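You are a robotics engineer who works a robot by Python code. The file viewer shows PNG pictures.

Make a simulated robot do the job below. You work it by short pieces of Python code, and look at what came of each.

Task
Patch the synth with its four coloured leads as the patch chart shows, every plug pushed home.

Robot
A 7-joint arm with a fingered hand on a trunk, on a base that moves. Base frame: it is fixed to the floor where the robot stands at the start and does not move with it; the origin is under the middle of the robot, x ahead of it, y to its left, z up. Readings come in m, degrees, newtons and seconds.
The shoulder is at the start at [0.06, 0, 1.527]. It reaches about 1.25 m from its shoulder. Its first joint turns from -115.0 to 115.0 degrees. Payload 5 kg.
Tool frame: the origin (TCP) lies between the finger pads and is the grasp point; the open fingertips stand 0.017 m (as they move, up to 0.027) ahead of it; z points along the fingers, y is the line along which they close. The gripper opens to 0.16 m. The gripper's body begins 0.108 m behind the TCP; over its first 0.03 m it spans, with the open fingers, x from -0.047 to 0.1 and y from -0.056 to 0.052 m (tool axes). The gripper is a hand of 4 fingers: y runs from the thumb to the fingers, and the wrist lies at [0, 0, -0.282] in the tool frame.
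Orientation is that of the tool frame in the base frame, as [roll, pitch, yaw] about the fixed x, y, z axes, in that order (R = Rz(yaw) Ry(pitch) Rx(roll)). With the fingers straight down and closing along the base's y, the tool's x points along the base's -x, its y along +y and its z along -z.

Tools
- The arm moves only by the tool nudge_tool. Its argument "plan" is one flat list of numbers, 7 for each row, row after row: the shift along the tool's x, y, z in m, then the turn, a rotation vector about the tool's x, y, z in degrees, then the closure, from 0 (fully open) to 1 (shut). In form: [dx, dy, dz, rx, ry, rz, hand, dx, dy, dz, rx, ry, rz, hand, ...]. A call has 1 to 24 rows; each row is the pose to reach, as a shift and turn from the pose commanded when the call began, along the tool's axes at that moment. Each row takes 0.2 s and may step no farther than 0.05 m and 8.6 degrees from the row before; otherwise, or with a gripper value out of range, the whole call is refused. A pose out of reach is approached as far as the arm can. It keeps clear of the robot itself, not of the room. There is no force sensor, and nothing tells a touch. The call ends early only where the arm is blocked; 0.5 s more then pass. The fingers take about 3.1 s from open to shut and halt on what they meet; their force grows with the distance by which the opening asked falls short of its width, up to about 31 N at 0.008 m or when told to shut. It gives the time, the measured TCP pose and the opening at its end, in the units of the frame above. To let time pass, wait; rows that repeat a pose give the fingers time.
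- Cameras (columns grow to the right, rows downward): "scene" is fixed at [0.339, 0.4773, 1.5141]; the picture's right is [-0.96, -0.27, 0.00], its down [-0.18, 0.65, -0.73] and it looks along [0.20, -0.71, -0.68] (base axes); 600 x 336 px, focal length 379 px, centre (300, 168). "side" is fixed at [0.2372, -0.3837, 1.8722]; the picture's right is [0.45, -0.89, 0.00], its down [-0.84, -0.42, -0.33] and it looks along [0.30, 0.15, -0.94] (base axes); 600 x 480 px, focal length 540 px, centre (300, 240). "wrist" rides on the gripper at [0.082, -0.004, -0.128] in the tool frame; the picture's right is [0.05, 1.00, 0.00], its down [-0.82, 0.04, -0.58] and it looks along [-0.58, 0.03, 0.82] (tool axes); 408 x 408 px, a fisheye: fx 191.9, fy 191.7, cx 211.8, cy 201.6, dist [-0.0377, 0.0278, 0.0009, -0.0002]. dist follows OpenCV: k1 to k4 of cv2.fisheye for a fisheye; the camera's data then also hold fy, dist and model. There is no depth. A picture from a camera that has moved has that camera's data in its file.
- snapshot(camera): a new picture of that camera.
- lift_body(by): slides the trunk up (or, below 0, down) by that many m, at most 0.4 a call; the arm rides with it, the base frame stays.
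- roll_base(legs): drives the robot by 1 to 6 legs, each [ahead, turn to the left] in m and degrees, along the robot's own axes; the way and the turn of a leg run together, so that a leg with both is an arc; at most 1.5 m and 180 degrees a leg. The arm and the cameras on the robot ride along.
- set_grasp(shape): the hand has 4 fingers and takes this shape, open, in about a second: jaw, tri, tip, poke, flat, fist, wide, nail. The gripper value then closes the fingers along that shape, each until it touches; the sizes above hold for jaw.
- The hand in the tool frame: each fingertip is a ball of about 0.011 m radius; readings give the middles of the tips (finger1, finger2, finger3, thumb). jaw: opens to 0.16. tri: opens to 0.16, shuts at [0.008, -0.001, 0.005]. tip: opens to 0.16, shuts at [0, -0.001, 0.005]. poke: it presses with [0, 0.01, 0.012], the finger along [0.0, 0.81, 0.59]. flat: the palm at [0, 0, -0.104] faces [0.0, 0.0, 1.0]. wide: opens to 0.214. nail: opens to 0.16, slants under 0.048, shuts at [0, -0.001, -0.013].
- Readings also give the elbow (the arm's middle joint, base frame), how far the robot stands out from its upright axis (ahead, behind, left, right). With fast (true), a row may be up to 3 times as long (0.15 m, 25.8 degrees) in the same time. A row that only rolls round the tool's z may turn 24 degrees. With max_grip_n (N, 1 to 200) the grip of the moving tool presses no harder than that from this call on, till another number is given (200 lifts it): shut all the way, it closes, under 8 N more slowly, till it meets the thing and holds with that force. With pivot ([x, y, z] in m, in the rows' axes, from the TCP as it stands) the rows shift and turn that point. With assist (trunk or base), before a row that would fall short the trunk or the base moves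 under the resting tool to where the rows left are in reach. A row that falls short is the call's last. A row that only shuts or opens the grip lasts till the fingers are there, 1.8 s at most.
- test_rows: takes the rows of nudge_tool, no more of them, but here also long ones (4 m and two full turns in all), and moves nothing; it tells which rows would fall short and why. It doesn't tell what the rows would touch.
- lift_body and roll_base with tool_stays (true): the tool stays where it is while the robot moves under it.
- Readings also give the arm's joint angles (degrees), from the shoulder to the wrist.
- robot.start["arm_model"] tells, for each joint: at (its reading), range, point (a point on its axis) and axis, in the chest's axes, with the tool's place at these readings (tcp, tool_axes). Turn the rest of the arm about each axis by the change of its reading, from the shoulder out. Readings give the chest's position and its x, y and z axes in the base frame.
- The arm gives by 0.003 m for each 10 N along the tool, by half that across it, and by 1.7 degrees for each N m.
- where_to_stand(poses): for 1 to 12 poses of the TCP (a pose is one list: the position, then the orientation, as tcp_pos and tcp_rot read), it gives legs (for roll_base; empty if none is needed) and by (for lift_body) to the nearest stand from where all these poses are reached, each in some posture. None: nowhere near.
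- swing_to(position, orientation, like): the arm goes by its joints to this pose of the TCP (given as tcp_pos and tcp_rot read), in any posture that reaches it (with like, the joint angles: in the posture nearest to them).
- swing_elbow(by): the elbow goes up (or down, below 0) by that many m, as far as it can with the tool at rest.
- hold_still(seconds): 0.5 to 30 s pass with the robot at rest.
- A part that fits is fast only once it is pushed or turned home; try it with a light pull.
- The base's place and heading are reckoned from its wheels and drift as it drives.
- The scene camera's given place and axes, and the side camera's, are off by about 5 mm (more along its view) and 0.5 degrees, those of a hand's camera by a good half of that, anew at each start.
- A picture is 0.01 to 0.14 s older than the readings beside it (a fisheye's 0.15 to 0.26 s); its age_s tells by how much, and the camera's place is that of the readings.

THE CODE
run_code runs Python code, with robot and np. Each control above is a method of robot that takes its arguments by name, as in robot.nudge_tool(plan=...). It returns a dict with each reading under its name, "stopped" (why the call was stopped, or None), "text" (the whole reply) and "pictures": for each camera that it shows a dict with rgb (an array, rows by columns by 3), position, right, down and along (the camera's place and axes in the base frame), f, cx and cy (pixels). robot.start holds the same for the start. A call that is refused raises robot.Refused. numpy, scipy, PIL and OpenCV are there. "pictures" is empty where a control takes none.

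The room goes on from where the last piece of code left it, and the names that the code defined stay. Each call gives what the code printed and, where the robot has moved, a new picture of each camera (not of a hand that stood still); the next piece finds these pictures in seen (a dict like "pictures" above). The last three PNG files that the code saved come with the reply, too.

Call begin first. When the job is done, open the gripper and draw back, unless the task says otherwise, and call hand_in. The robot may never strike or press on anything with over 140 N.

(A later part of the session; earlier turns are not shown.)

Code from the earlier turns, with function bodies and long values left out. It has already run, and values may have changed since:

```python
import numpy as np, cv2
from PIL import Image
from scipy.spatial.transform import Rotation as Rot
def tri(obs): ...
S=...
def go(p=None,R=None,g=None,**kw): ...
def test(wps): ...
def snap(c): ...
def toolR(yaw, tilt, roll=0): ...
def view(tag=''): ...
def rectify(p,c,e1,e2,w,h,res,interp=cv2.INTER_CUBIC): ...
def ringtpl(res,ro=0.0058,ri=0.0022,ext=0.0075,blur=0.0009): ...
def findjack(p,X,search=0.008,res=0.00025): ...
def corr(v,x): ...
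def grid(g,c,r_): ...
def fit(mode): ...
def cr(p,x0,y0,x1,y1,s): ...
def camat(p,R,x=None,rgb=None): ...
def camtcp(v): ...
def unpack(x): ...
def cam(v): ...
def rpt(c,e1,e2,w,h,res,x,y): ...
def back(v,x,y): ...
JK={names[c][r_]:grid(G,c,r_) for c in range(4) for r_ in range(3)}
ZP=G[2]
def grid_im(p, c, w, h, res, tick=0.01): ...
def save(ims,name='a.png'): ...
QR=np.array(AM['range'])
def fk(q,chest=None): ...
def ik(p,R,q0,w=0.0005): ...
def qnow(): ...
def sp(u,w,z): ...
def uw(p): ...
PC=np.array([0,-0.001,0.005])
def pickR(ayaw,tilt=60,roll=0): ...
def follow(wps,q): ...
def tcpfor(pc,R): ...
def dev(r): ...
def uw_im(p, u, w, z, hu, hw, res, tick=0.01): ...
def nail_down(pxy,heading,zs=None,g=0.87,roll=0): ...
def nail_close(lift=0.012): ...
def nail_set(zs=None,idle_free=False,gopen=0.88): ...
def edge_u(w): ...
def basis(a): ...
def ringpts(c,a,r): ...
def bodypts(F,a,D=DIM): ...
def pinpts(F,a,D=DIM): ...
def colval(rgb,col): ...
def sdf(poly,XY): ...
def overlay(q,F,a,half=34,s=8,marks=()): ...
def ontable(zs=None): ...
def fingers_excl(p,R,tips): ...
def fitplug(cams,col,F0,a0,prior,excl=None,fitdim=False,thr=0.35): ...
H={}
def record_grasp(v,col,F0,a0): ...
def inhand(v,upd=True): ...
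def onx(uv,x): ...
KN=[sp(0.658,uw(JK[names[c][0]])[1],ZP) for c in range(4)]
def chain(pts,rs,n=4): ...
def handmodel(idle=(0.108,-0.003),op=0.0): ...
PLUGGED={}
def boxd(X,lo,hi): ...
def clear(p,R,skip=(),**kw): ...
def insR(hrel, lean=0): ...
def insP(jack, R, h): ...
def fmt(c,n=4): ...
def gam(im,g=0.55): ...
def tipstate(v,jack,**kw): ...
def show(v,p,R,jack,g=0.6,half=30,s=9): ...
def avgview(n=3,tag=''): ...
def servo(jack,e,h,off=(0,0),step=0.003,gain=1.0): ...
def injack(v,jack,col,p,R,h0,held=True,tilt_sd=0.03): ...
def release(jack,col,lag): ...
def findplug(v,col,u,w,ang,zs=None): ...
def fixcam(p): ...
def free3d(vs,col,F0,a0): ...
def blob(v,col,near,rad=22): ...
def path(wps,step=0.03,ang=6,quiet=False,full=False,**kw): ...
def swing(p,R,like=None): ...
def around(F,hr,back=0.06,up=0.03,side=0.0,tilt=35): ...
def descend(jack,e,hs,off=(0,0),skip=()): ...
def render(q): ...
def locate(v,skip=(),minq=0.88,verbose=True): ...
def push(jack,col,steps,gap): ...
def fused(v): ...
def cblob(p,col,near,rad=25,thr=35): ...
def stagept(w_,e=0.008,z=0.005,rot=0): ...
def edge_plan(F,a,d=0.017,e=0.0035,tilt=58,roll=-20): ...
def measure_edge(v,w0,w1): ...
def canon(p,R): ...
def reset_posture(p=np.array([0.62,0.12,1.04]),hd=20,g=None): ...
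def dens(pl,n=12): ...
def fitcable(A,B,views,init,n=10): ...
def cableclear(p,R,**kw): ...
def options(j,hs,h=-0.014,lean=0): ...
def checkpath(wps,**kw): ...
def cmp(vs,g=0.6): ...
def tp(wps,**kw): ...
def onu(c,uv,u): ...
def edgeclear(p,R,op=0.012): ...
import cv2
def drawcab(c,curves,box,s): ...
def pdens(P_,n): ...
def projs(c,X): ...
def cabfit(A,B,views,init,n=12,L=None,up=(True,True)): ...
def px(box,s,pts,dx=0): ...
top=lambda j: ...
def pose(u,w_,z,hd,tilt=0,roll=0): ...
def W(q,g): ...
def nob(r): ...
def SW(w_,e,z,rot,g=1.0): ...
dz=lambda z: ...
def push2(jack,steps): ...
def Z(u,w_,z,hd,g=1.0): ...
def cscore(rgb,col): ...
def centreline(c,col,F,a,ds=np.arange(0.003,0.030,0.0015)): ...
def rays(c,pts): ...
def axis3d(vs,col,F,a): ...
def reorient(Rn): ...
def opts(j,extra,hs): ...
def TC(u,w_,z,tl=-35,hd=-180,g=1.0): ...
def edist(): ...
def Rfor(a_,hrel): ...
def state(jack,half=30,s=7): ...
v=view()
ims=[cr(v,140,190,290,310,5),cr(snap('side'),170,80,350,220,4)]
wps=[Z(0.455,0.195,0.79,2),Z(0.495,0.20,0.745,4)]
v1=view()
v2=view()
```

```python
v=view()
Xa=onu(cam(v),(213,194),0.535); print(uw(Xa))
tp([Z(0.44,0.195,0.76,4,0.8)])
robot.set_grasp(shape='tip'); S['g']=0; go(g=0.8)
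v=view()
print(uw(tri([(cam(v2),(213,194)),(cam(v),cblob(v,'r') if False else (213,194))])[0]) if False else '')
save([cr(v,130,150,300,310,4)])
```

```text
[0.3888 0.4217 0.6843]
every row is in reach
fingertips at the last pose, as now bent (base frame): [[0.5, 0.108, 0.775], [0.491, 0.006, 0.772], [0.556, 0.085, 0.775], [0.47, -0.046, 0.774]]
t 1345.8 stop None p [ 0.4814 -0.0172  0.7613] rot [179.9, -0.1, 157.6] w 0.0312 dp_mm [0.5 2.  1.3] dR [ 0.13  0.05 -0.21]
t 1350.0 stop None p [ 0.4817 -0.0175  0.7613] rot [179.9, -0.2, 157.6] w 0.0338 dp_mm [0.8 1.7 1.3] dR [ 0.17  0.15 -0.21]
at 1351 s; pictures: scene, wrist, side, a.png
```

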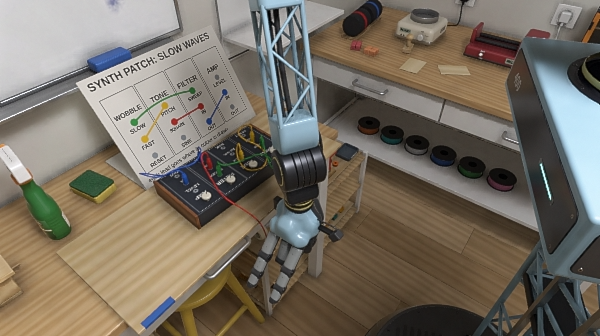

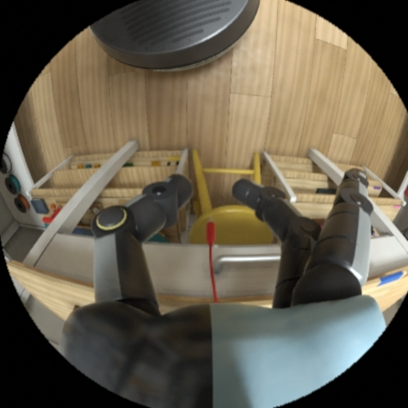

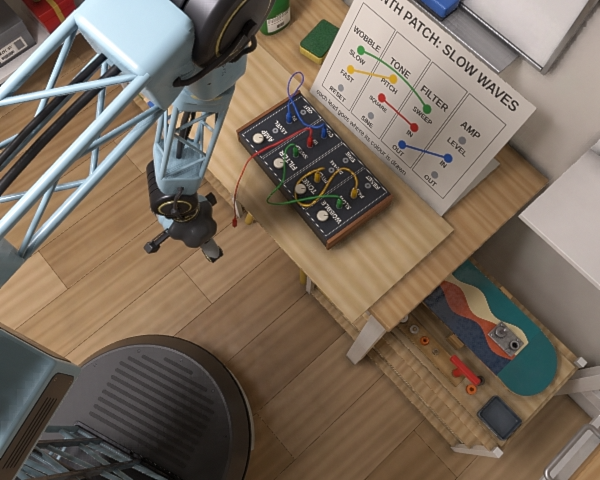

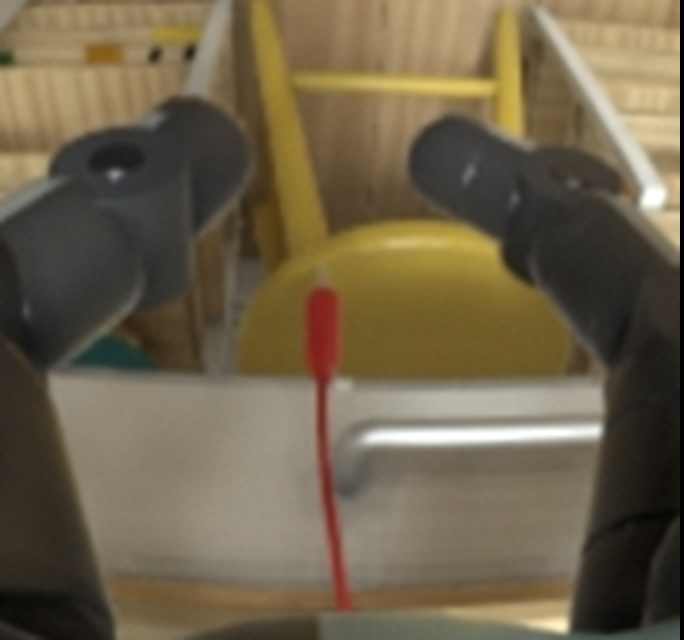

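```python
X,res=tri([(cam(v2),(213,195)),(cam(v),(210.7,223))]); print(uw(X),res)
FH=X.copy(); AH=np.array([0,0,-1.])
vs=[]
for hr in (28,3,-22):
    p_,R_=around(FH,hr)
    print(hr,edgeclear(p_,R_))
    tp([(p_,R_,0.8)],step=0.02); robot.hold_still(seconds=0.5); vs.append(avgview(3))
edist()
FH,AH,ims=free3d(vs,'r',FH,AH); save(ims)
```

```text
[0.5225 0.2051 0.7054] [0.025712859704403544, 0.020985115141273252]
28 thumb-slab 71 thumb-table 89 f2-slab 96 f3-slab 100
every row is in reach
fingertips at the last pose, as now bent (base frame): [[0.464, 0.072, 0.745], [0.502, -0.022, 0.747], [0.512, 0.076, 0.781], [0.502, -0.077, 0.749]]
t 1352.6 stop None p [ 0.4985 -0.047   0.7519] rot [179.8, 35.1, -178.3] w 0.033 dp_mm [-0.9  1.5 -0.5] dR [ 0.17 -0.09  0.01]
3 f3-slab 59 f3-table 83 f2-slab 90 thumb-slab 90
every row is in reach
fingertips at the last pose, as now bent (base frame): [[0.523, 0.102, 0.745], [0.518, 0.001, 0.747], [0.568, 0.085, 0.781], [0.494, -0.05, 0.749]]
t 1355.1 stop None p [ 0.5034 -0.0232  0.7529] rot [179.8, 35.1, 156.5] w 0.033 dp_mm [-0.8 -0.2  0.5] dR [ 0.11 -0.16 -0.19]
-22 f3-slab 11 f3-table 32 f2-slab 66 f1-slab 67
every row is in reach
fingertips at the last pose, as now bent (base frame): [[0.589, 0.103, 0.745], [0.541, 0.014, 0.747], [0.622, 0.069, 0.781], [0.499, -0.023, 0.749]]
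t 1357.6 stop None p [ 0.5174 -0.0007  0.7522] rot [179.9, 34.8, 131.8] w 0.033 dp_mm [-1.9  1.2 -0.2] dR [0.2  0.07 0.05]
elbow [ 0.4982 -0.2213  1.2807] scene 0.75 side 0.67 [30.2, 97.5, 37.5, 121.8, 36.3, -86.1, -107.8]
face [0.5278 0.2049 0.7006] dir uwz [-0.1683 -0.0101 -0.9857] bias 0.37
at 1359 s; pictures: scene, wrist, side, a.png
```

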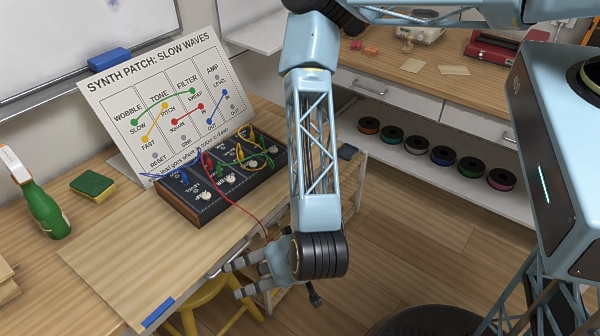

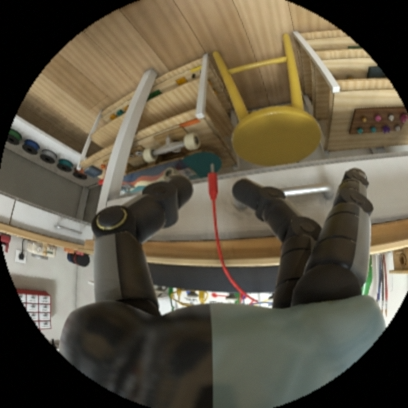

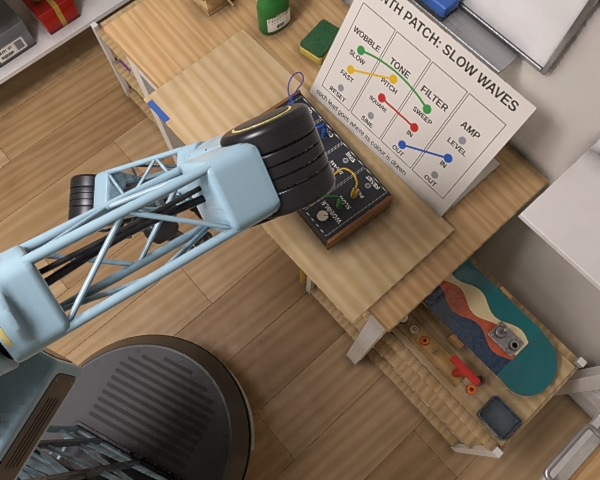

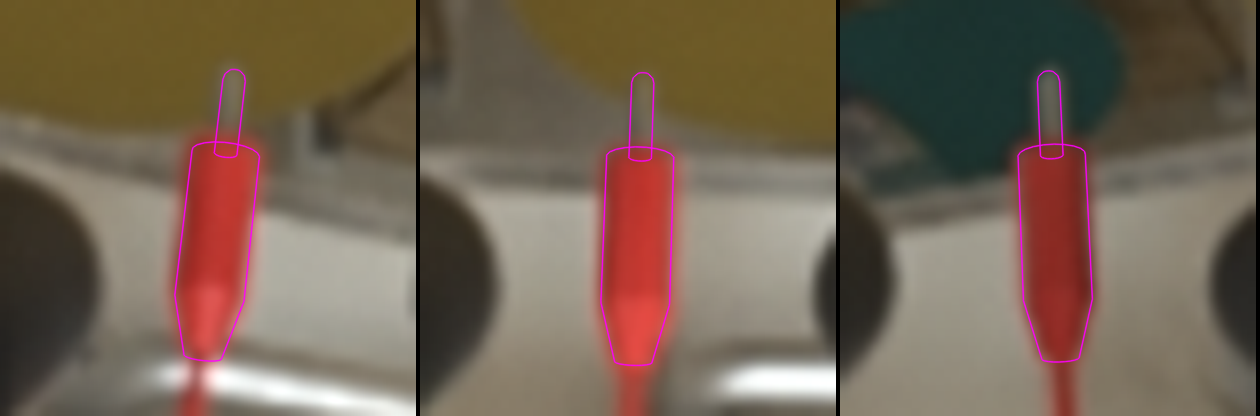

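```python
F2,A2=axis3d(vs,'r',FH,AH)
AH=(AH+A2)/np.linalg.norm(AH+A2); FH=(FH+F2)/2
at=np.array([0.50,-0.105,0.86]); at/=np.linalg.norm(at)
R0_=Rfor(at,8)
ax=np.cross([0,0,-1.],AH); Rg=Rot.from_rotvec(ax/np.linalg.norm(ax)*np.arcsin(np.linalg.norm(ax))).as_matrix()@R0_
print(Rg.T@AH, Rg.T@np.array([0,0,-1.]))
gp=FH-AH*0.0175
pg=tcpfor(gp,Rg); print(uw(pg),edgeclear(pg,Rg))
hdv=sp(np.cos(np.radians(8)),np.sin(np.radians(8)),0)
print(robot.start['arm_model'] if False else '', QR if 'QR' in globals() else '')
tp([(pg-hdv*0.06+dz(0.02),Rg,0.8),(pg-hdv*0.025,Rg,0.8)],step=0.015); edist(); robot.hold_still(seconds=0.5)
v=avgview(3); F3,A3,ims=free3d(vs+[v],'r',FH,AH); save(ims)
p_,R_=fused(v); print('plug centre in tool',R_.T@(F3-A3*0.0175-p_),R_.T@A3, v['tips'][[1,3]])
```

```text
res px 0.03
  res px 0.03
  res px 0.04
face [0.5271 0.2048 0.7007] dir [-0.198 -0.015 -0.98 ] plane res deg [-0.   -0.01 -0.  ] mm [-0.1  -0.19 -0.1 ]
[ 0.4998 -0.105   0.8597] [ 0.3323 -0.1163  0.936 ]
[0.529  0.2053 0.7226] f3-slab 5 f3-table 19 thumb-slab 31 palm-slab 33
 [[-112.  112.]
 [ -18.  155.]
 [-147.  147.]
 [   2.  147.]
 [-164.  164.]
 [-115.  115.]
 [-172.  172.]]
every row is in reach
fingertips at the last pose, as now bent (base frame): [[0.551, 0.084, 0.738], [0.552, -0.016, 0.72], [0.603, 0.064, 0.76], [0.533, -0.069, 0.715]]
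t 1360.9 stop None p [ 0.541  -0.0407  0.7229] rot [173.0, 19.3, 158.1] w 0.033 dp_mm [-0.5  0.7  0.3] dR [-0.03  0.13 -0.19]
elbow [ 0.462  -0.299   1.3679] scene 0.80 side 0.56 [38.6, 86.7, 27.0, 120.8, 19.9, -46.0, -126.4]
face [0.5278 0.2048 0.7003] dir uwz [-0.1663 -0.0128 -0.986 ] bias 0.33
plug centre in tool [-0.0236 -0.0007  0.0138] [ 0.4839 -0.1072  0.8685] [[ 0.0001  0.027   0.0056]
 [-0.0002 -0.0294  0.0046]]
at 1362 s; pictures: scene, wrist, side, a.png
```

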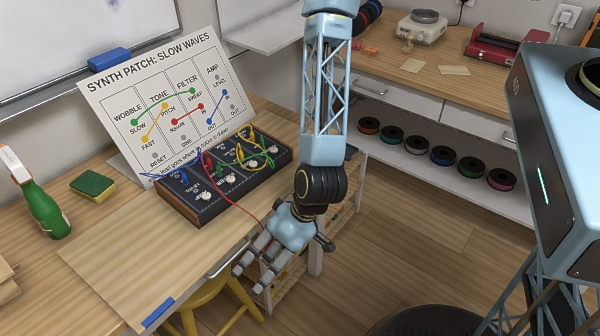

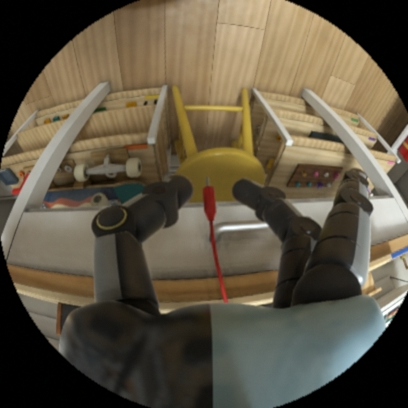

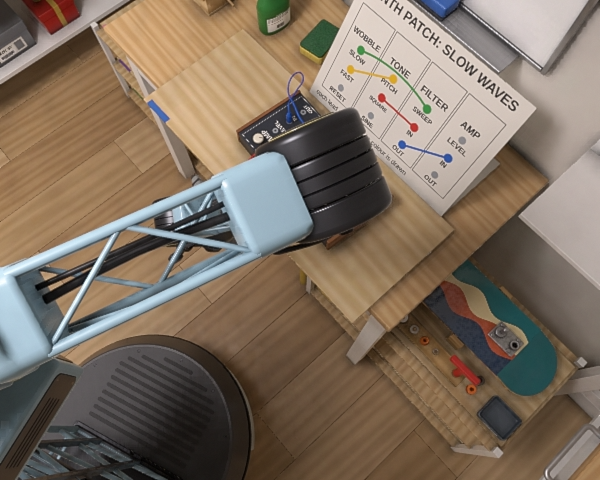

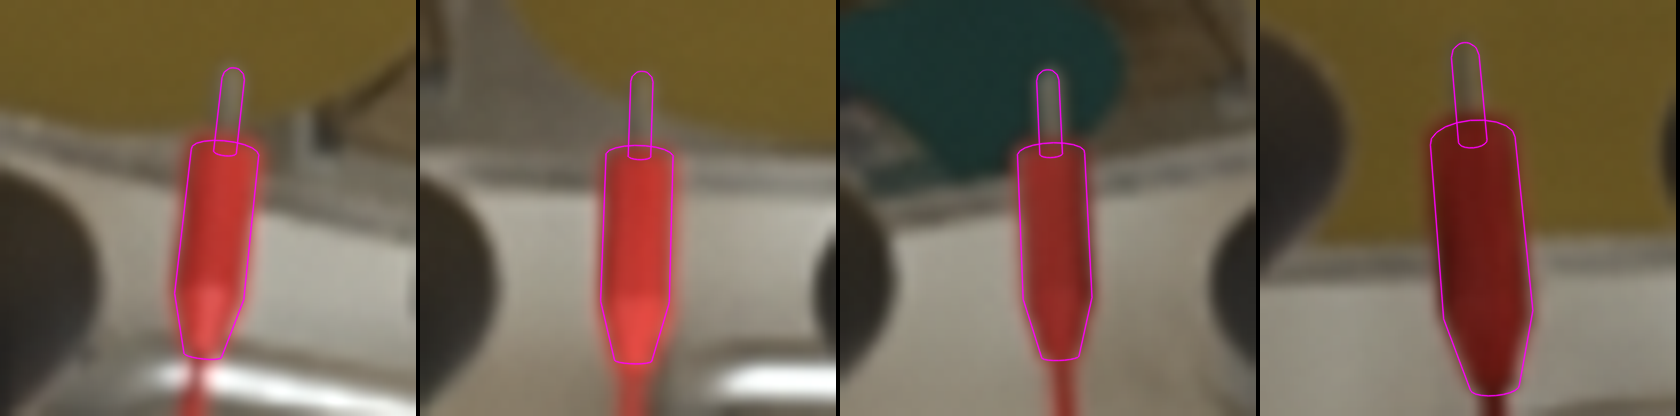

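```python
FH=(F3+F2)/2; AH=A3+A2; AH/=np.linalg.norm(AH)
R0_=Rfor(at,15); ax=np.cross([0,0,-1.],AH); Rg=Rot.from_rotvec(ax/np.linalg.norm(ax)*np.arcsin(np.linalg.norm(ax))).as_matrix()@R0_
gp=FH-AH*0.0175; pg=tcpfor(gp,Rg); print(uw(pg),edgeclear(pg,Rg))
hdv=sp(np.cos(np.radians(15)),np.sin(np.radians(15)),0)
tp([(pg-hdv*0.025,Rg,0.8),(pg,Rg,0.8)],step=0.008); robot.hold_still(seconds=0.5)
v=avgview(3); F3,A3,ims=free3d(vs+[v],'r',FH,AH); save(ims)
p_,R_=fused(v); print('plug centre in tool',R_.T@(F3-A3*0.0175-p_),R_.T@A3, v['tips'][[1,3]])
```

```text
[0.529  0.205  0.7225] f3-slab 13 thumb-slab 25 palm-slab 28 f3-table 32
every row is in reach
fingertips at the last pose, as now bent (base frame): [[0.559, 0.075, 0.74], [0.573, -0.023, 0.721], [0.614, 0.062, 0.762], [0.56, -0.077, 0.715]]
t 1363.8 stop None p [ 0.5638 -0.0484  0.7242] rot [171.8, 19.3, 164.7] w 0.033 dp_mm [-1.3  1.2  1.7] dR [-0.08  0.27 -0.08]
face [0.5277 0.2046 0.7003] dir uwz [-0.2023 -0.017  -0.9792] bias 0.36
plug centre in tool [-0.0009 -0.0019  0.0065] [ 0.5156 -0.1017  0.8507] [[ 0.0001  0.027   0.0056]
 [-0.0002 -0.0294  0.0046]]
at 1365 s; pictures: scene, wrist, side, a.png
```

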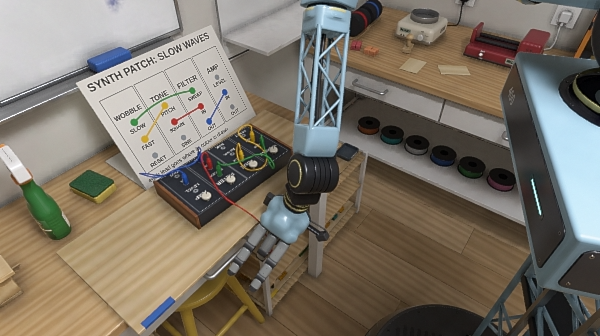

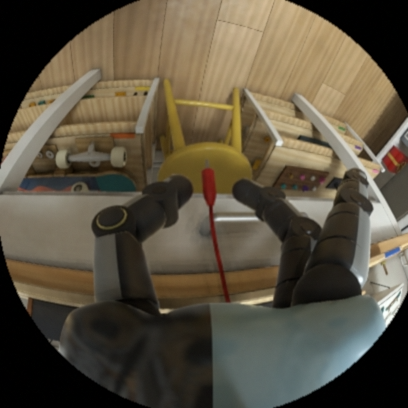

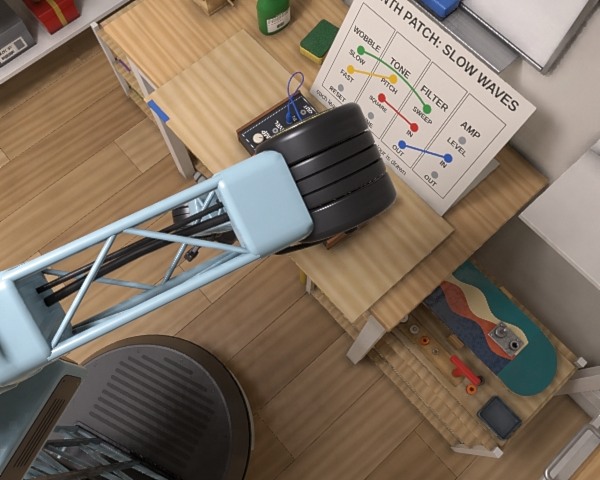

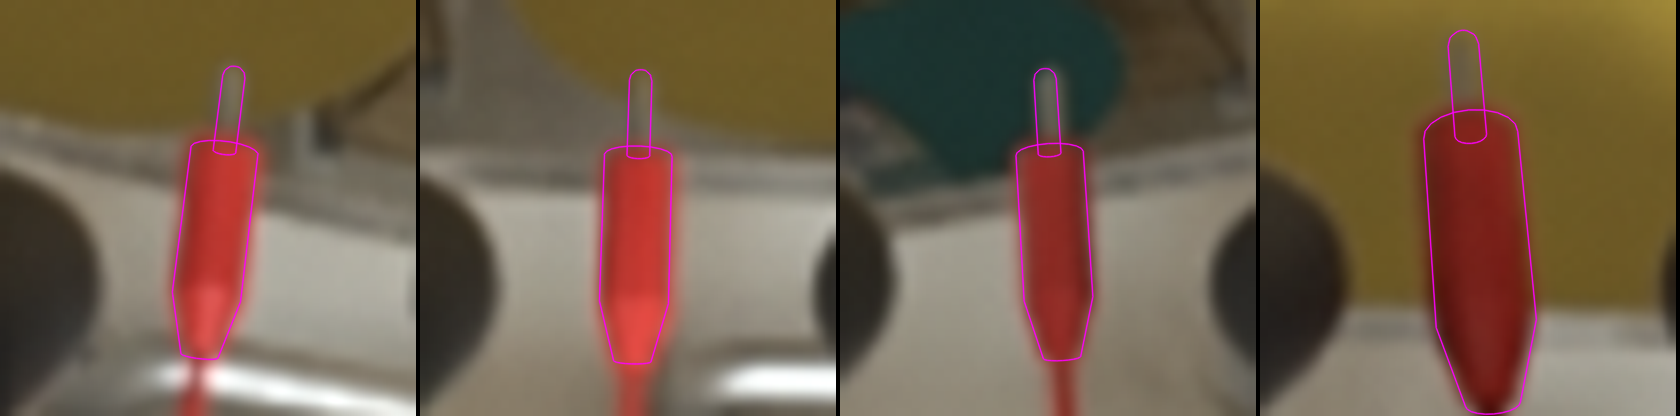

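```python
off=R_.T@(F3-A3*0.0175-p_)-PC
go(S['p']+R_@off,step=0.002); go(g=0.88)
v=avgview(3); p_,R_=fused(v); print('plug centre in tool',R_.T@(F3-A3*0.0175-p_))
go(g=1.0,max_grip_n=5); robot.hold_still(seconds=1.2)
v=avgview(3); p_,R_=fused(v); print(S['last']['gripper_width'],v['tips'][[1,3]])
H.update(F=R_.T@(FH-p_),a=R_.T@AH,col='r'); H['F0']=H['F'].copy(); H['a0']=H['a'].copy(); print(H)
im=inhand(v); d=PC-H['F']; print('d',-d@H['a'],'off',d-H['a']*(d@H['a'])); save([im])
```

```text
t 1365.2 stop None p [ 0.5637 -0.0509  0.7234] rot [171.8, 19.3, 164.7] w 0.033 dp_mm [-2.6 -0.4  2.1] dR [-0.08  0.27 -0.08]
t 1366.8 stop None p [ 0.5638 -0.0509  0.7233] rot [171.8, 19.3, 164.7] w 0.0183 dp_mm [-2.5 -0.4  2. ] dR [-0.08  0.27 -0.08]
plug centre in tool [ 0.0003 -0.      0.0049]
t 1368.6 stop None p [ 0.5637 -0.0509  0.7232] rot [171.8, 19.3, 164.7] w 0.0088 dp_mm [-2.6 -0.4  1.9] dR [-0.08  0.27 -0.08]
0.0088 [[ 0.0006  0.0147  0.0065]
 [ 0.0001 -0.0174  0.0033]]
{'F': array([ 0.0093, -0.0015,  0.0195]), 'a': array([ 0.4976, -0.1039,  0.8612]), 'col': 'r', 'F0': array([ 0.0093, -0.0015,  0.0195]), 'a0': array([ 0.4976, -0.1039,  0.8612])}
inhand dF mm [-0.01 -0.06 -0.03] a [ 0.4975 -0.1058  0.861 ] bias -0.02
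d 0.017178720534915898 off [-0.0007 -0.0012  0.0003]
at 1370 s; pictures: scene, wrist, side, a.png
```

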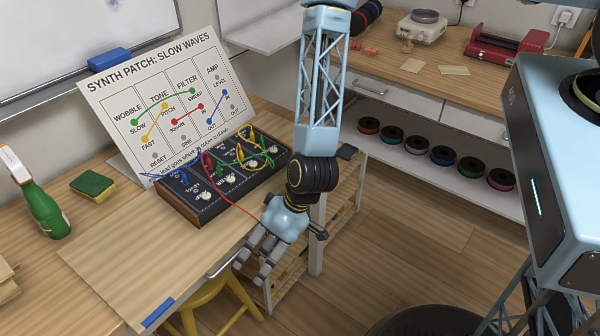

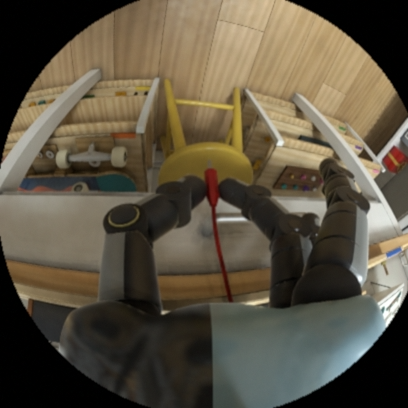

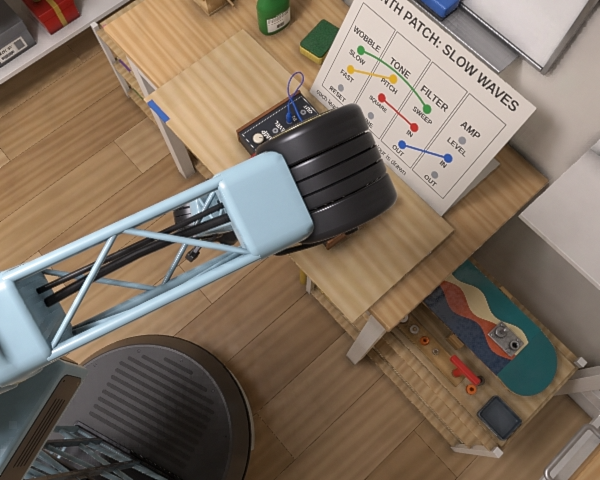

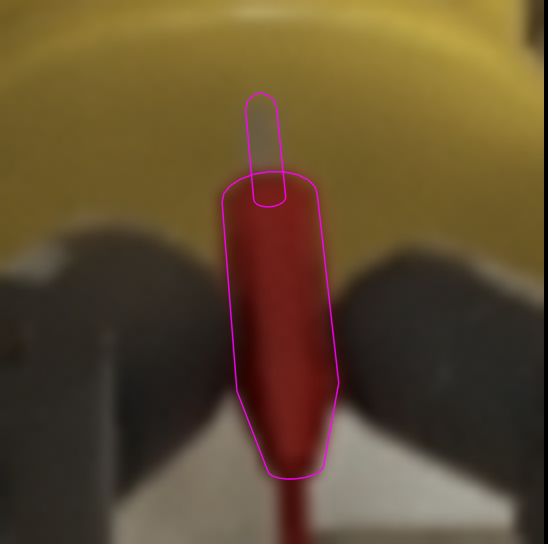

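```python
H['F0']=H['F'].copy(); H['a0']=H['a'].copy()
for h in (-45,-35,-30,-25,-20,-12,0,10,20,30):
    R_=insR(h); p_=insP('SQUARE',R_,-0.015)
    print(h,fmt([x for x in clear(p_,R_,idle=(0.095,0.004),skip=('SQUARE',)) if x[0] not in('thumb-synth','f2-synth')],5),'|',fmt(cableclear(p_,R_,idle=(0.095,0.004))))
Ri=insR(12)
wps=[(tcpfor(sp(0.505,0.203,0.745),Rg),Rg,1.0),(tcpfor(sp(0.495,0.203,0.80),Ri),Ri,1.0),(tcpfor(sp(0.497,0.205,0.88),Ri),Ri,1.0),(tcpfor(sp(0.525,0.21,0.98),insR(5)),insR(5),1.0)]
for w_ in wps[:3]: print(edgeclear(*w_[:2],op=0))
checkpath([w_[:2] for w_ in wps[1:]])
tp(wps,step=0.015); edist()
v=avgview(3); im=inhand(v,False); save([im])
```

```text
-45 f1-FOUT -5 thumb-PITCH -4 f1-synth 0 f1-FIN 9 f2-FIN 22 | f1~blue -10 thumb~green 11 f2~blue 16 palm~green 16
-35 f1-synth 0 f1-FIN 1 thumb-PITCH 2 f1-FOUT 4 f2-FIN 19 | f1~blue -8 thumb~green 5 palm~green 9 f2~blue 18
-30 f1-FIN -1 f1-synth 0 thumb-PITCH 5 f1-FOUT 9 f3-FOUT 14 | f1~blue -10 thumb~green 3 palm~green 9 cam~green 13
-25 f1-FIN -1 f1-synth 0 thumb-PITCH 7 f3-FOUT 8 f1-AIN 12 | f1~blue -9 thumb~green 1 cam~green 5 f3~blue 8
-20 f1-synth 0 f1-FIN 1 f3-FOUT 3 f1-AIN 4 f1-SWEEP 8 | cam~green -3 f1~blue -3 thumb~green -0 f3~blue 2
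-12 f3-FOUT -1 f1-SWEEP -1 f1-synth 0 f1-AIN 4 f1-FIN 7 | cam~green -11 f3~blue -4 f1~green -1 thumb~green -0
0 f1-SWEEP -10 f1-synth 0 f3-FOUT 7 thumb-SLOW 11 f3-FIN 13 | cam~green -13 f1~green -12 f3~blue -8 thumb~green 3
10 f1-SWEEP -5 f1-synth 0 f3-FIN 7 thumb-FAST 10 f1-knob2 13 | f3~blue -12 f1~green -9 cam~green 9 thumb~green 10
20 f1-synth 0 f1-knob2 2 f1-SWEEP 4 thumb-FAST 6 f3-FIN 7 | f1~green -8 f3~blue 1 thumb~green 19 f3~green 19
30 f1-knob2 -8 f1-synth 0 thumb-FAST 6 f3-SWEEP 7 f2-PITCH 9 | f1~green -6 f3~green 7 f3~blue 15 thumb~green 28
f3-slab 32 thumb-slab 42 f2-slab 54 f3-table 58
f3-slab 43 thumb-slab 44 f2-slab 48 thumb-table 74
thumb-slab 74 f2-slab 79 f3-slab 101 thumb-table 103
clear: f3-board 6 thumb-board 11 f2-board 17 palm~green 73 thumb~green 81 f2~green 109
every row is in reach
fingertips at the last pose, as now bent (base frame): [[0.575, 0.063, 0.979], [0.569, -0.029, 0.981], [0.622, 0.041, 1.009], [0.557, -0.058, 0.979]]
t 1374.8 stop None p [ 0.56   -0.0415  0.9836] rot [172.7, 29.7, 155.5] w 0.0086 dp_mm [-1.6  0.4 -0.8] dR [0.29 0.02 0.34]
elbow [ 0.3993 -0.2786  1.6078] scene 0.76 side 0.33 [43.1, 57.3, 41.6, 143.4, 33.2, -51.6, -124.1]
inhand dF mm [-0.05  0.17 -0.09] a [ 0.498  -0.0959  0.8619] bias 0.55
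at 1375 s; pictures: scene, wrist, side, a.png
```

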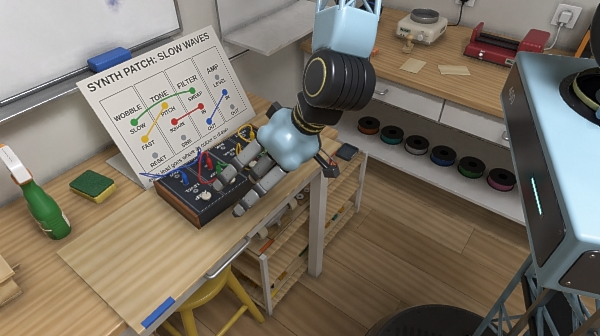

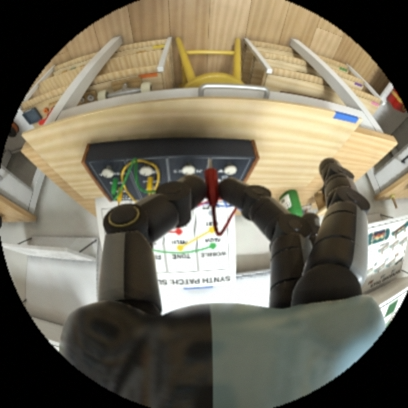

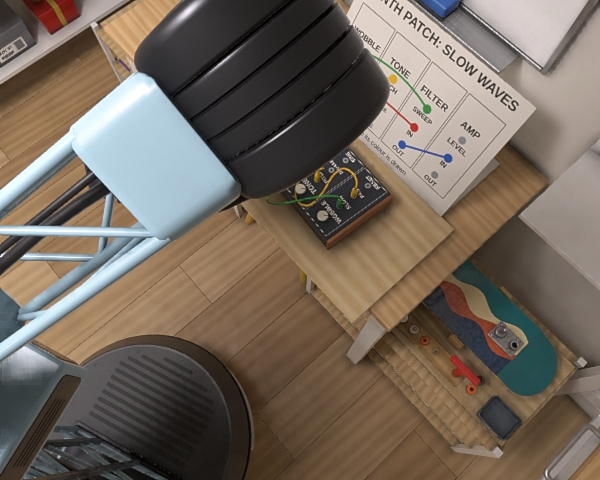

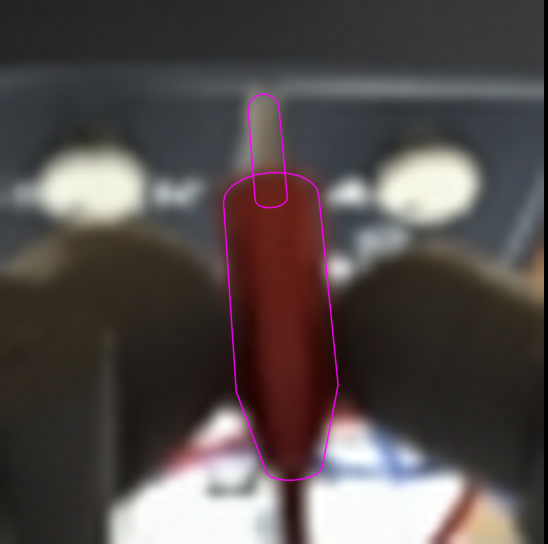

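```python
def clear2(p,R,idle,skip=()):
    m={}
    hm_=handmodel(idle=idle)
    for k in ('thumb','f2','palm','cam'): m[k]=hm_[k]
    y,z=idle; k=(0.125-y)/0.025
    for nm,x in(('f1',0.03),('f3',-0.03)):
        m[nm]=np.array(chain([[x,y,z],[x,0.103-0.017*k,-0.038+0.012*k],[x,0.083-0.010*k,-0.07+0.008*k],[x,0.04,-0.11]],[.011,.012,.013,.013],8))
    out={}
    zz=np.linspace(0,0.034,18); rr=np.interp(zz,[0,0.023,0.032,0.034],[0.0052,0.0052,0.0028,0.002])
    for nm,A in m.items():
        X=p+A[:,:3]@R.T; r=A[:,3]
        if nm in('f1','f3'): out[nm+'-panel']=(X[:,2]-ZP-r).min()
        for i,k in enumerate(KN): out[nm+'-knob%d'%i]=(np.hypot(np.maximum(np.linalg.norm((X-k)[:,:2],axis=1)-0.011,0),np.maximum(X[:,2]-ZP-0.018,0))-r).min()
        for k in PLUGGED:
            if k in skip: continue
            rad=np.linalg.norm((X-JK[k])[:,:2],axis=1)
            out[nm+'-'+k]=(np.hypot(np.maximum(rad[:,None]-rr[None],0),X[:,2:3]-ZP-zz[None]).min(1)-r).min()
    return sorted(out.items(),key=lambda x:x[1])
for h in (-38,-34,-30,-26,-22,-18,-14,14,17,20,23):
    R_=insR(h); p_=insP('SQUARE',R_,-0.015); p5=insP('SQUARE',R_,-0.006)
    print(h,'home:',fmt(clear2(p_,R_,(0.0945,0.0045),('SQUARE',)),5),'| entry:',fmt(clear2(p5,R_,(0.1004,0.002),('SQUARE',)),3))
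```

```text
-38 home: f1-FOUT 1 f1-panel 1 thumb-PITCH 3 f1-FIN 7 f2-FIN 24 | entry: thumb-PITCH 6 f1-FOUT 6 f1-panel 13
-34 home: f1-panel 1 f1-FIN 4 f1-FOUT 4 thumb-PITCH 5 f3-FOUT 22 | entry: thumb-PITCH 8 f1-FOUT 9 f1-panel 13
-30 home: f1-panel 1 f1-FIN 2 thumb-PITCH 7 f1-FOUT 9 f3-FOUT 17 | entry: thumb-PITCH 10 f1-FIN 11 f1-panel 13
-26 home: f1-panel 1 f1-FIN 2 thumb-PITCH 10 f3-FOUT 13 f1-FOUT 14 | entry: f1-FIN 10 thumb-PITCH 12 f1-panel 13
-22 home: f1-panel 1 f1-FIN 2 f3-FOUT 9 thumb-PITCH 12 f1-SWEEP 14 | entry: f1-FIN 10 f1-panel 13 thumb-PITCH 14
-18 home: f1-panel 1 f1-FIN 3 f3-FOUT 5 f1-SWEEP 10 thumb-PITCH 14 | entry: f1-FIN 11 f1-panel 13 f3-FOUT 16
-14 home: f1-panel 1 f3-FOUT 3 f1-SWEEP 5 f1-FIN 5 thumb-PITCH 16 | entry: f1-FIN 12 f1-panel 13 f1-SWEEP 14
14 home: f1-SWEEP -1 f1-panel 1 f1-knob2 9 f3-FIN 9 thumb-FAST 12 | entry: f1-SWEEP 5 f1-panel 13 f1-knob2 14
17 home: f1-panel 1 f1-SWEEP 1 f1-knob2 5 f3-FIN 10 thumb-FAST 11 | entry: f1-SWEEP 6 f1-knob2 9 f1-panel 13
20 home: f1-panel 1 f1-knob2 2 f1-SWEEP 4 thumb-FAST 10 f3-FIN 11 | entry: f1-knob2 5 f1-SWEEP 9 f1-panel 13
23 home: f1-knob2 -2 f1-panel 1 f1-SWEEP 7 thumb-FAST 9 f3-FIN 12 | entry: f1-knob2 1 f1-SWEEP 12 f1-panel 13
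at 1375 s; pictures: none, as the robot has not moved
```

```python
wps=[(tcpfor(sp(0.60,0.185,1.04),insR(-8)),insR(-8),1.0),(tcpfor(sp(0.68,0.145,1.04),insR(-20)),insR(-20),1.0)]
checkpath([w_[:2] for w_ in wps])
tp(wps,step=0.015); edist()
v=avgview(3); im=inhand(v,False); save([im,cr(v,90,40,350,300,2)])
```

```text
clear: thumb~green 74 f2~green 95 f1~blue 101 thumb-PITCH 137 f2-PITCH 142 f2-SWEEP 143
every row is in reach
fingertips at the last pose, as now bent (base frame): [[0.729, -0.079, 1.039], [0.685, -0.16, 1.041], [0.762, -0.118, 1.069], [0.662, -0.181, 1.039]]
t 1378.3 stop None p [ 0.6713 -0.1683  1.043 ] rot [173.0, 29.8, 130.2] w 0.0086 dp_mm [-1.5 -0.5 -1.4] dR [ 0.02  0.03 -0.11]
elbow [ 0.3627 -0.2523  1.675 ] scene 0.75 side 0.27 [43.7, 47.9, 39.8, 126.8, 61.5, -40.6, -129.9]
inhand dF mm [ 0.56 -0.47  0.97] a [ 0.4965 -0.1226  0.8593] bias -0.13
at 1379 s; pictures: scene, wrist, side, a.png
```

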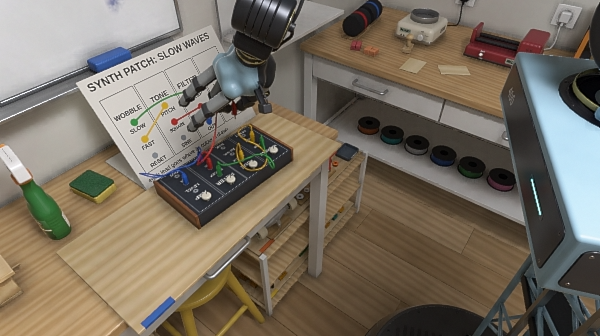

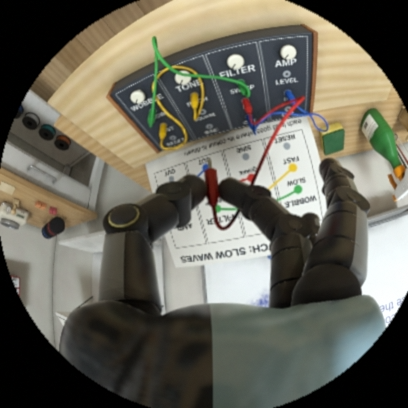

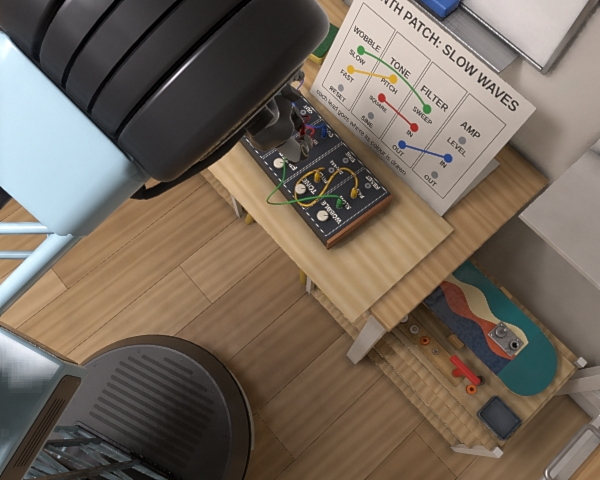

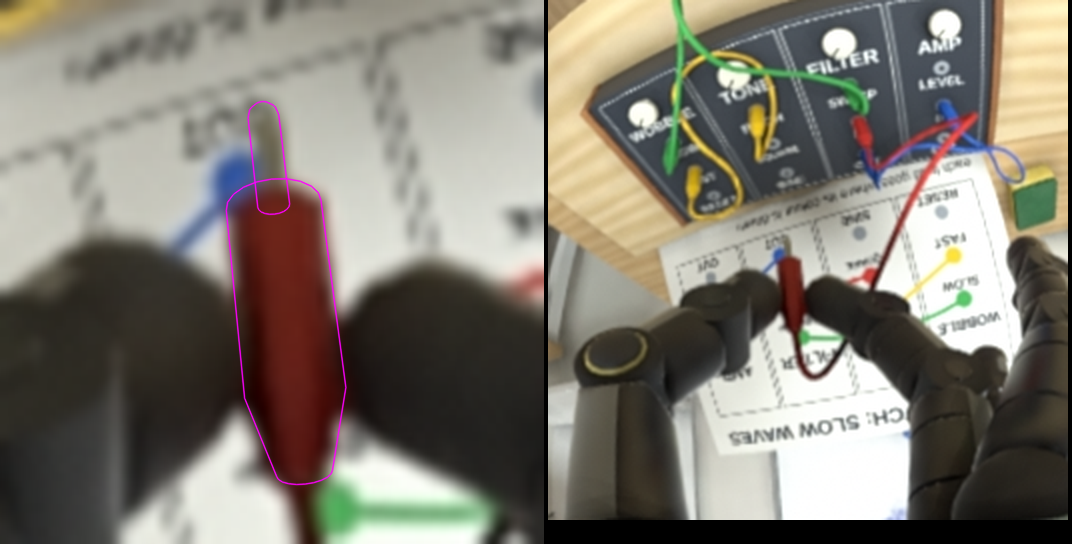

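```python
Ri=insR(-24)
wps=[(tcpfor(sp(0.725,0.13,0.985),Ri),Ri,1.0),(tcpfor(sp(0.7416,0.125,0.94),Ri),Ri,1.0)]
checkpath([w_[:2] for w_ in wps])
tp(wps,step=0.01); edist()
v=avgview(3); im=inhand(v,False); p,R,e=tipstate(v,'SQUARE'); save([im,cr(v,90,40,360,300,2)])
Image.fromarray(np.hstack([cr(snap('scene'),140,90,300,230,5),cr(snap('side'),230,70,390,210,5)])).save('b.png')
```

```text
clear: f1~blue 23 thumb-PITCH 43 thumb~green 50 f1-AIN 51 f1-FIN 53 f2-PITCH 60
every row is in reach
fingertips at the last pose, as now bent (base frame): [[0.781, -0.128, 0.939], [0.732, -0.206, 0.941], [0.812, -0.17, 0.969], [0.708, -0.225, 0.939]]
t 1381.8 stop None p [ 0.7206 -0.2123  0.9436] rot [173.3, 29.8, 126.5] w 0.0086 dp_mm [ 1.2  0.6 -0.8] dR [-0.13  0.24  0.04]
elbow [ 0.4163 -0.2836  1.5736] scene 0.77 side 0.36 [41.6, 61.1, 34.9, 114.8, 56.3, -42.3, -128.8]
inhand dF mm [0.32 0.38 0.56] a [ 0.4984 -0.085   0.8628] bias -0.16
loc 19 feat; shift [ 0.2 -0.4 -0.6] [-0.06 -0.03 -0.03] med px 0.06
tip-jack fwd,left,up mm [-0.21  1.7  52.04] lean fwd,left deg [ 0.  -0.1]
at 1382 s; pictures: scene, wrist, side, a.png, b.png
```

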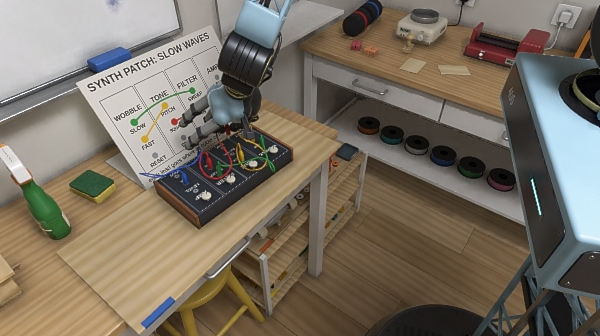

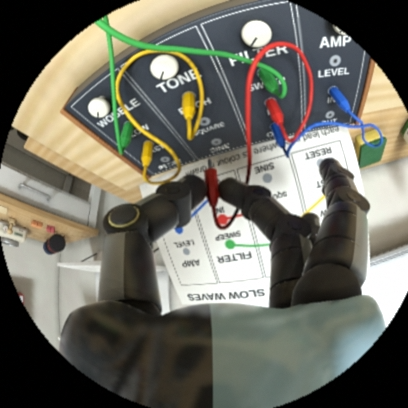

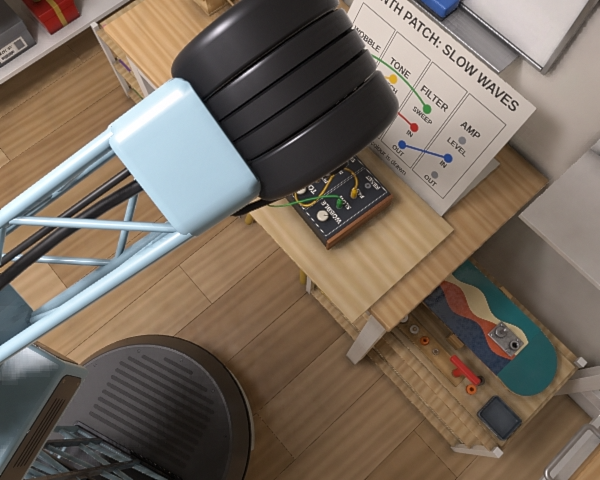

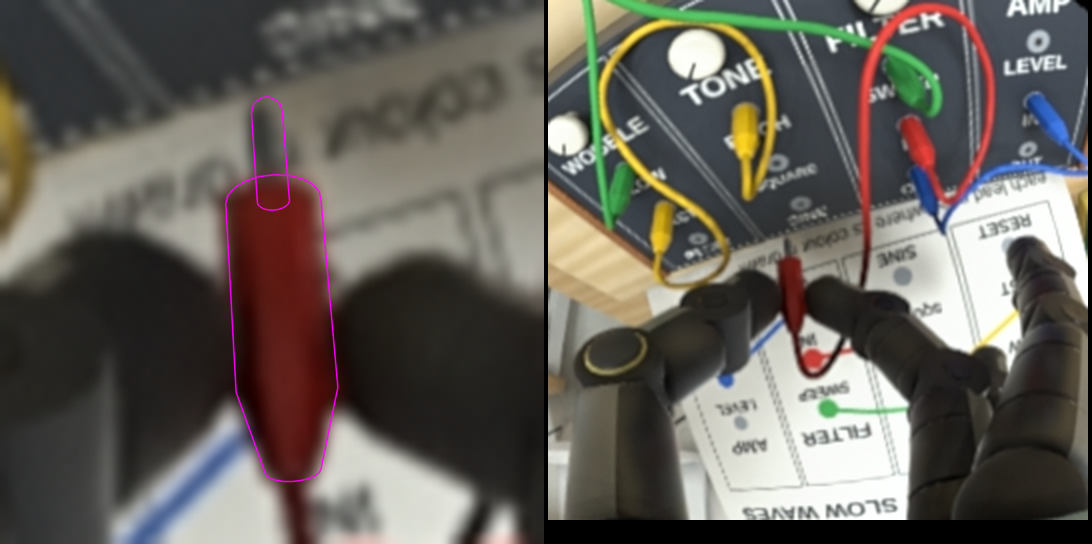

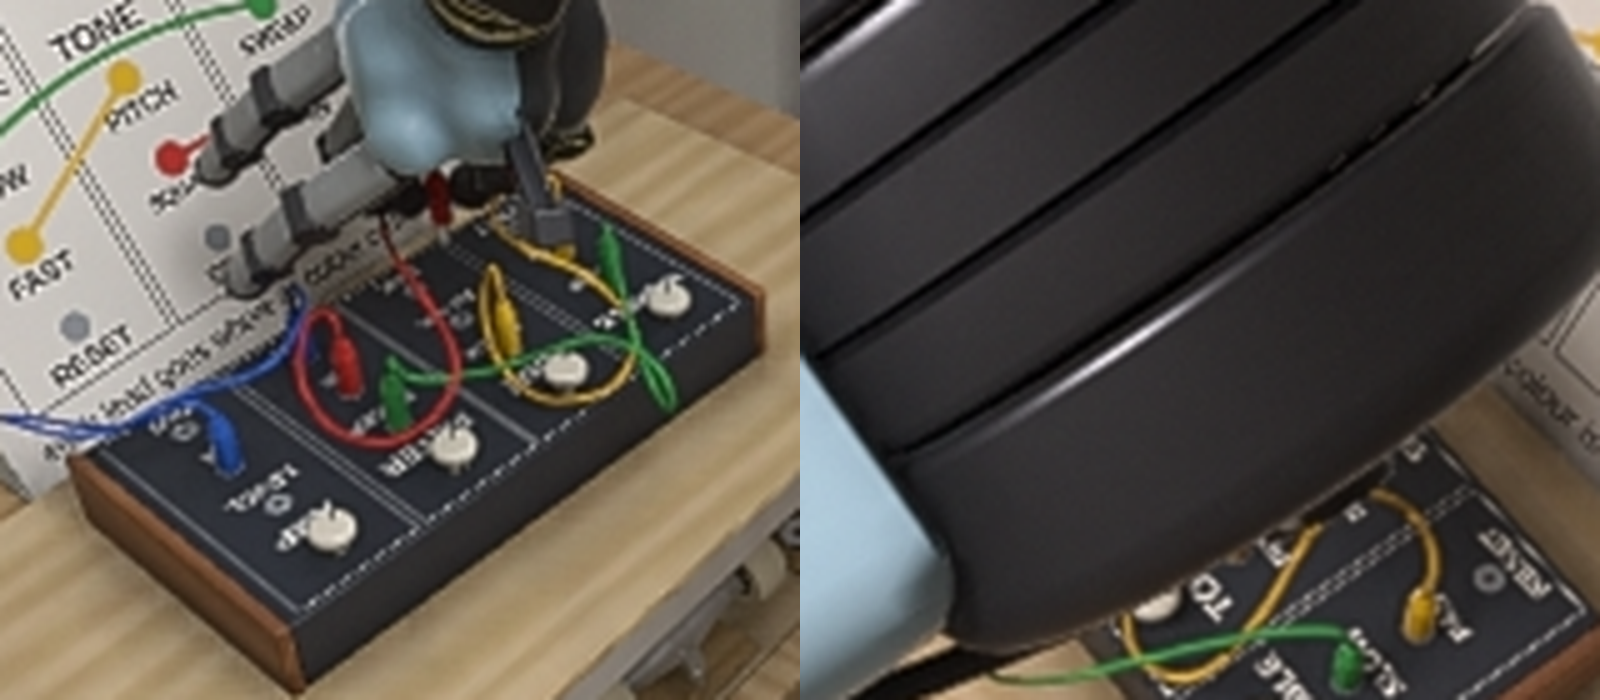

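```python
ims=[]
for h in (0.025,0.012,0.005):
    servo('SQUARE',e,h,gain=0.7,step=0.005); v=avgview(3); im=inhand(v,False); p,R,e=tipstate(v,'SQUARE',skip=['SQUARE']); ims.append(np.hstack([show(v,p,R,'SQUARE',half=28,s=7),cv2.resize(im,(392,392))]))
save(np.vstack(ims),'b.png')
```

```text
inhand dF mm [ 0.31 -0.16  0.54] a [ 0.4958 -0.1348  0.8579] bias -0.04
loc 21 feat; shift [-0.2  0.5  0.3] [-0.06  0.   -0.06] med px 0.05
tip-jack fwd,left,up mm [-1.36 -0.56 26.67] lean fwd,left deg [ 0.1 -0.1]
inhand dF mm [ 0.39 -0.12  0.68] a [ 0.4968 -0.1153  0.8602] bias 0.16
loc 20 feat; shift [-0.1  0.2  0.8] [-0.04  0.01 -0.06] med px 0.08
tip-jack fwd,left,up mm [-0.79 -0.04 12.11] lean fwd,left deg [ 0.1 -0.1]
inhand dF mm [0.43 0.34 0.75] a [ 0.4981 -0.0902  0.8624] bias 0.04
loc 17 feat; shift [-0.8 -0.1  0.5] [-0.06 -0.03 -0.04] med px 0.08
tip-jack fwd,left,up mm [ 0.3  -0.58  5.29] lean fwd,left deg [ 0.1 -0.1]
at 1387 s; pictures: scene, wrist, side, b.png
```

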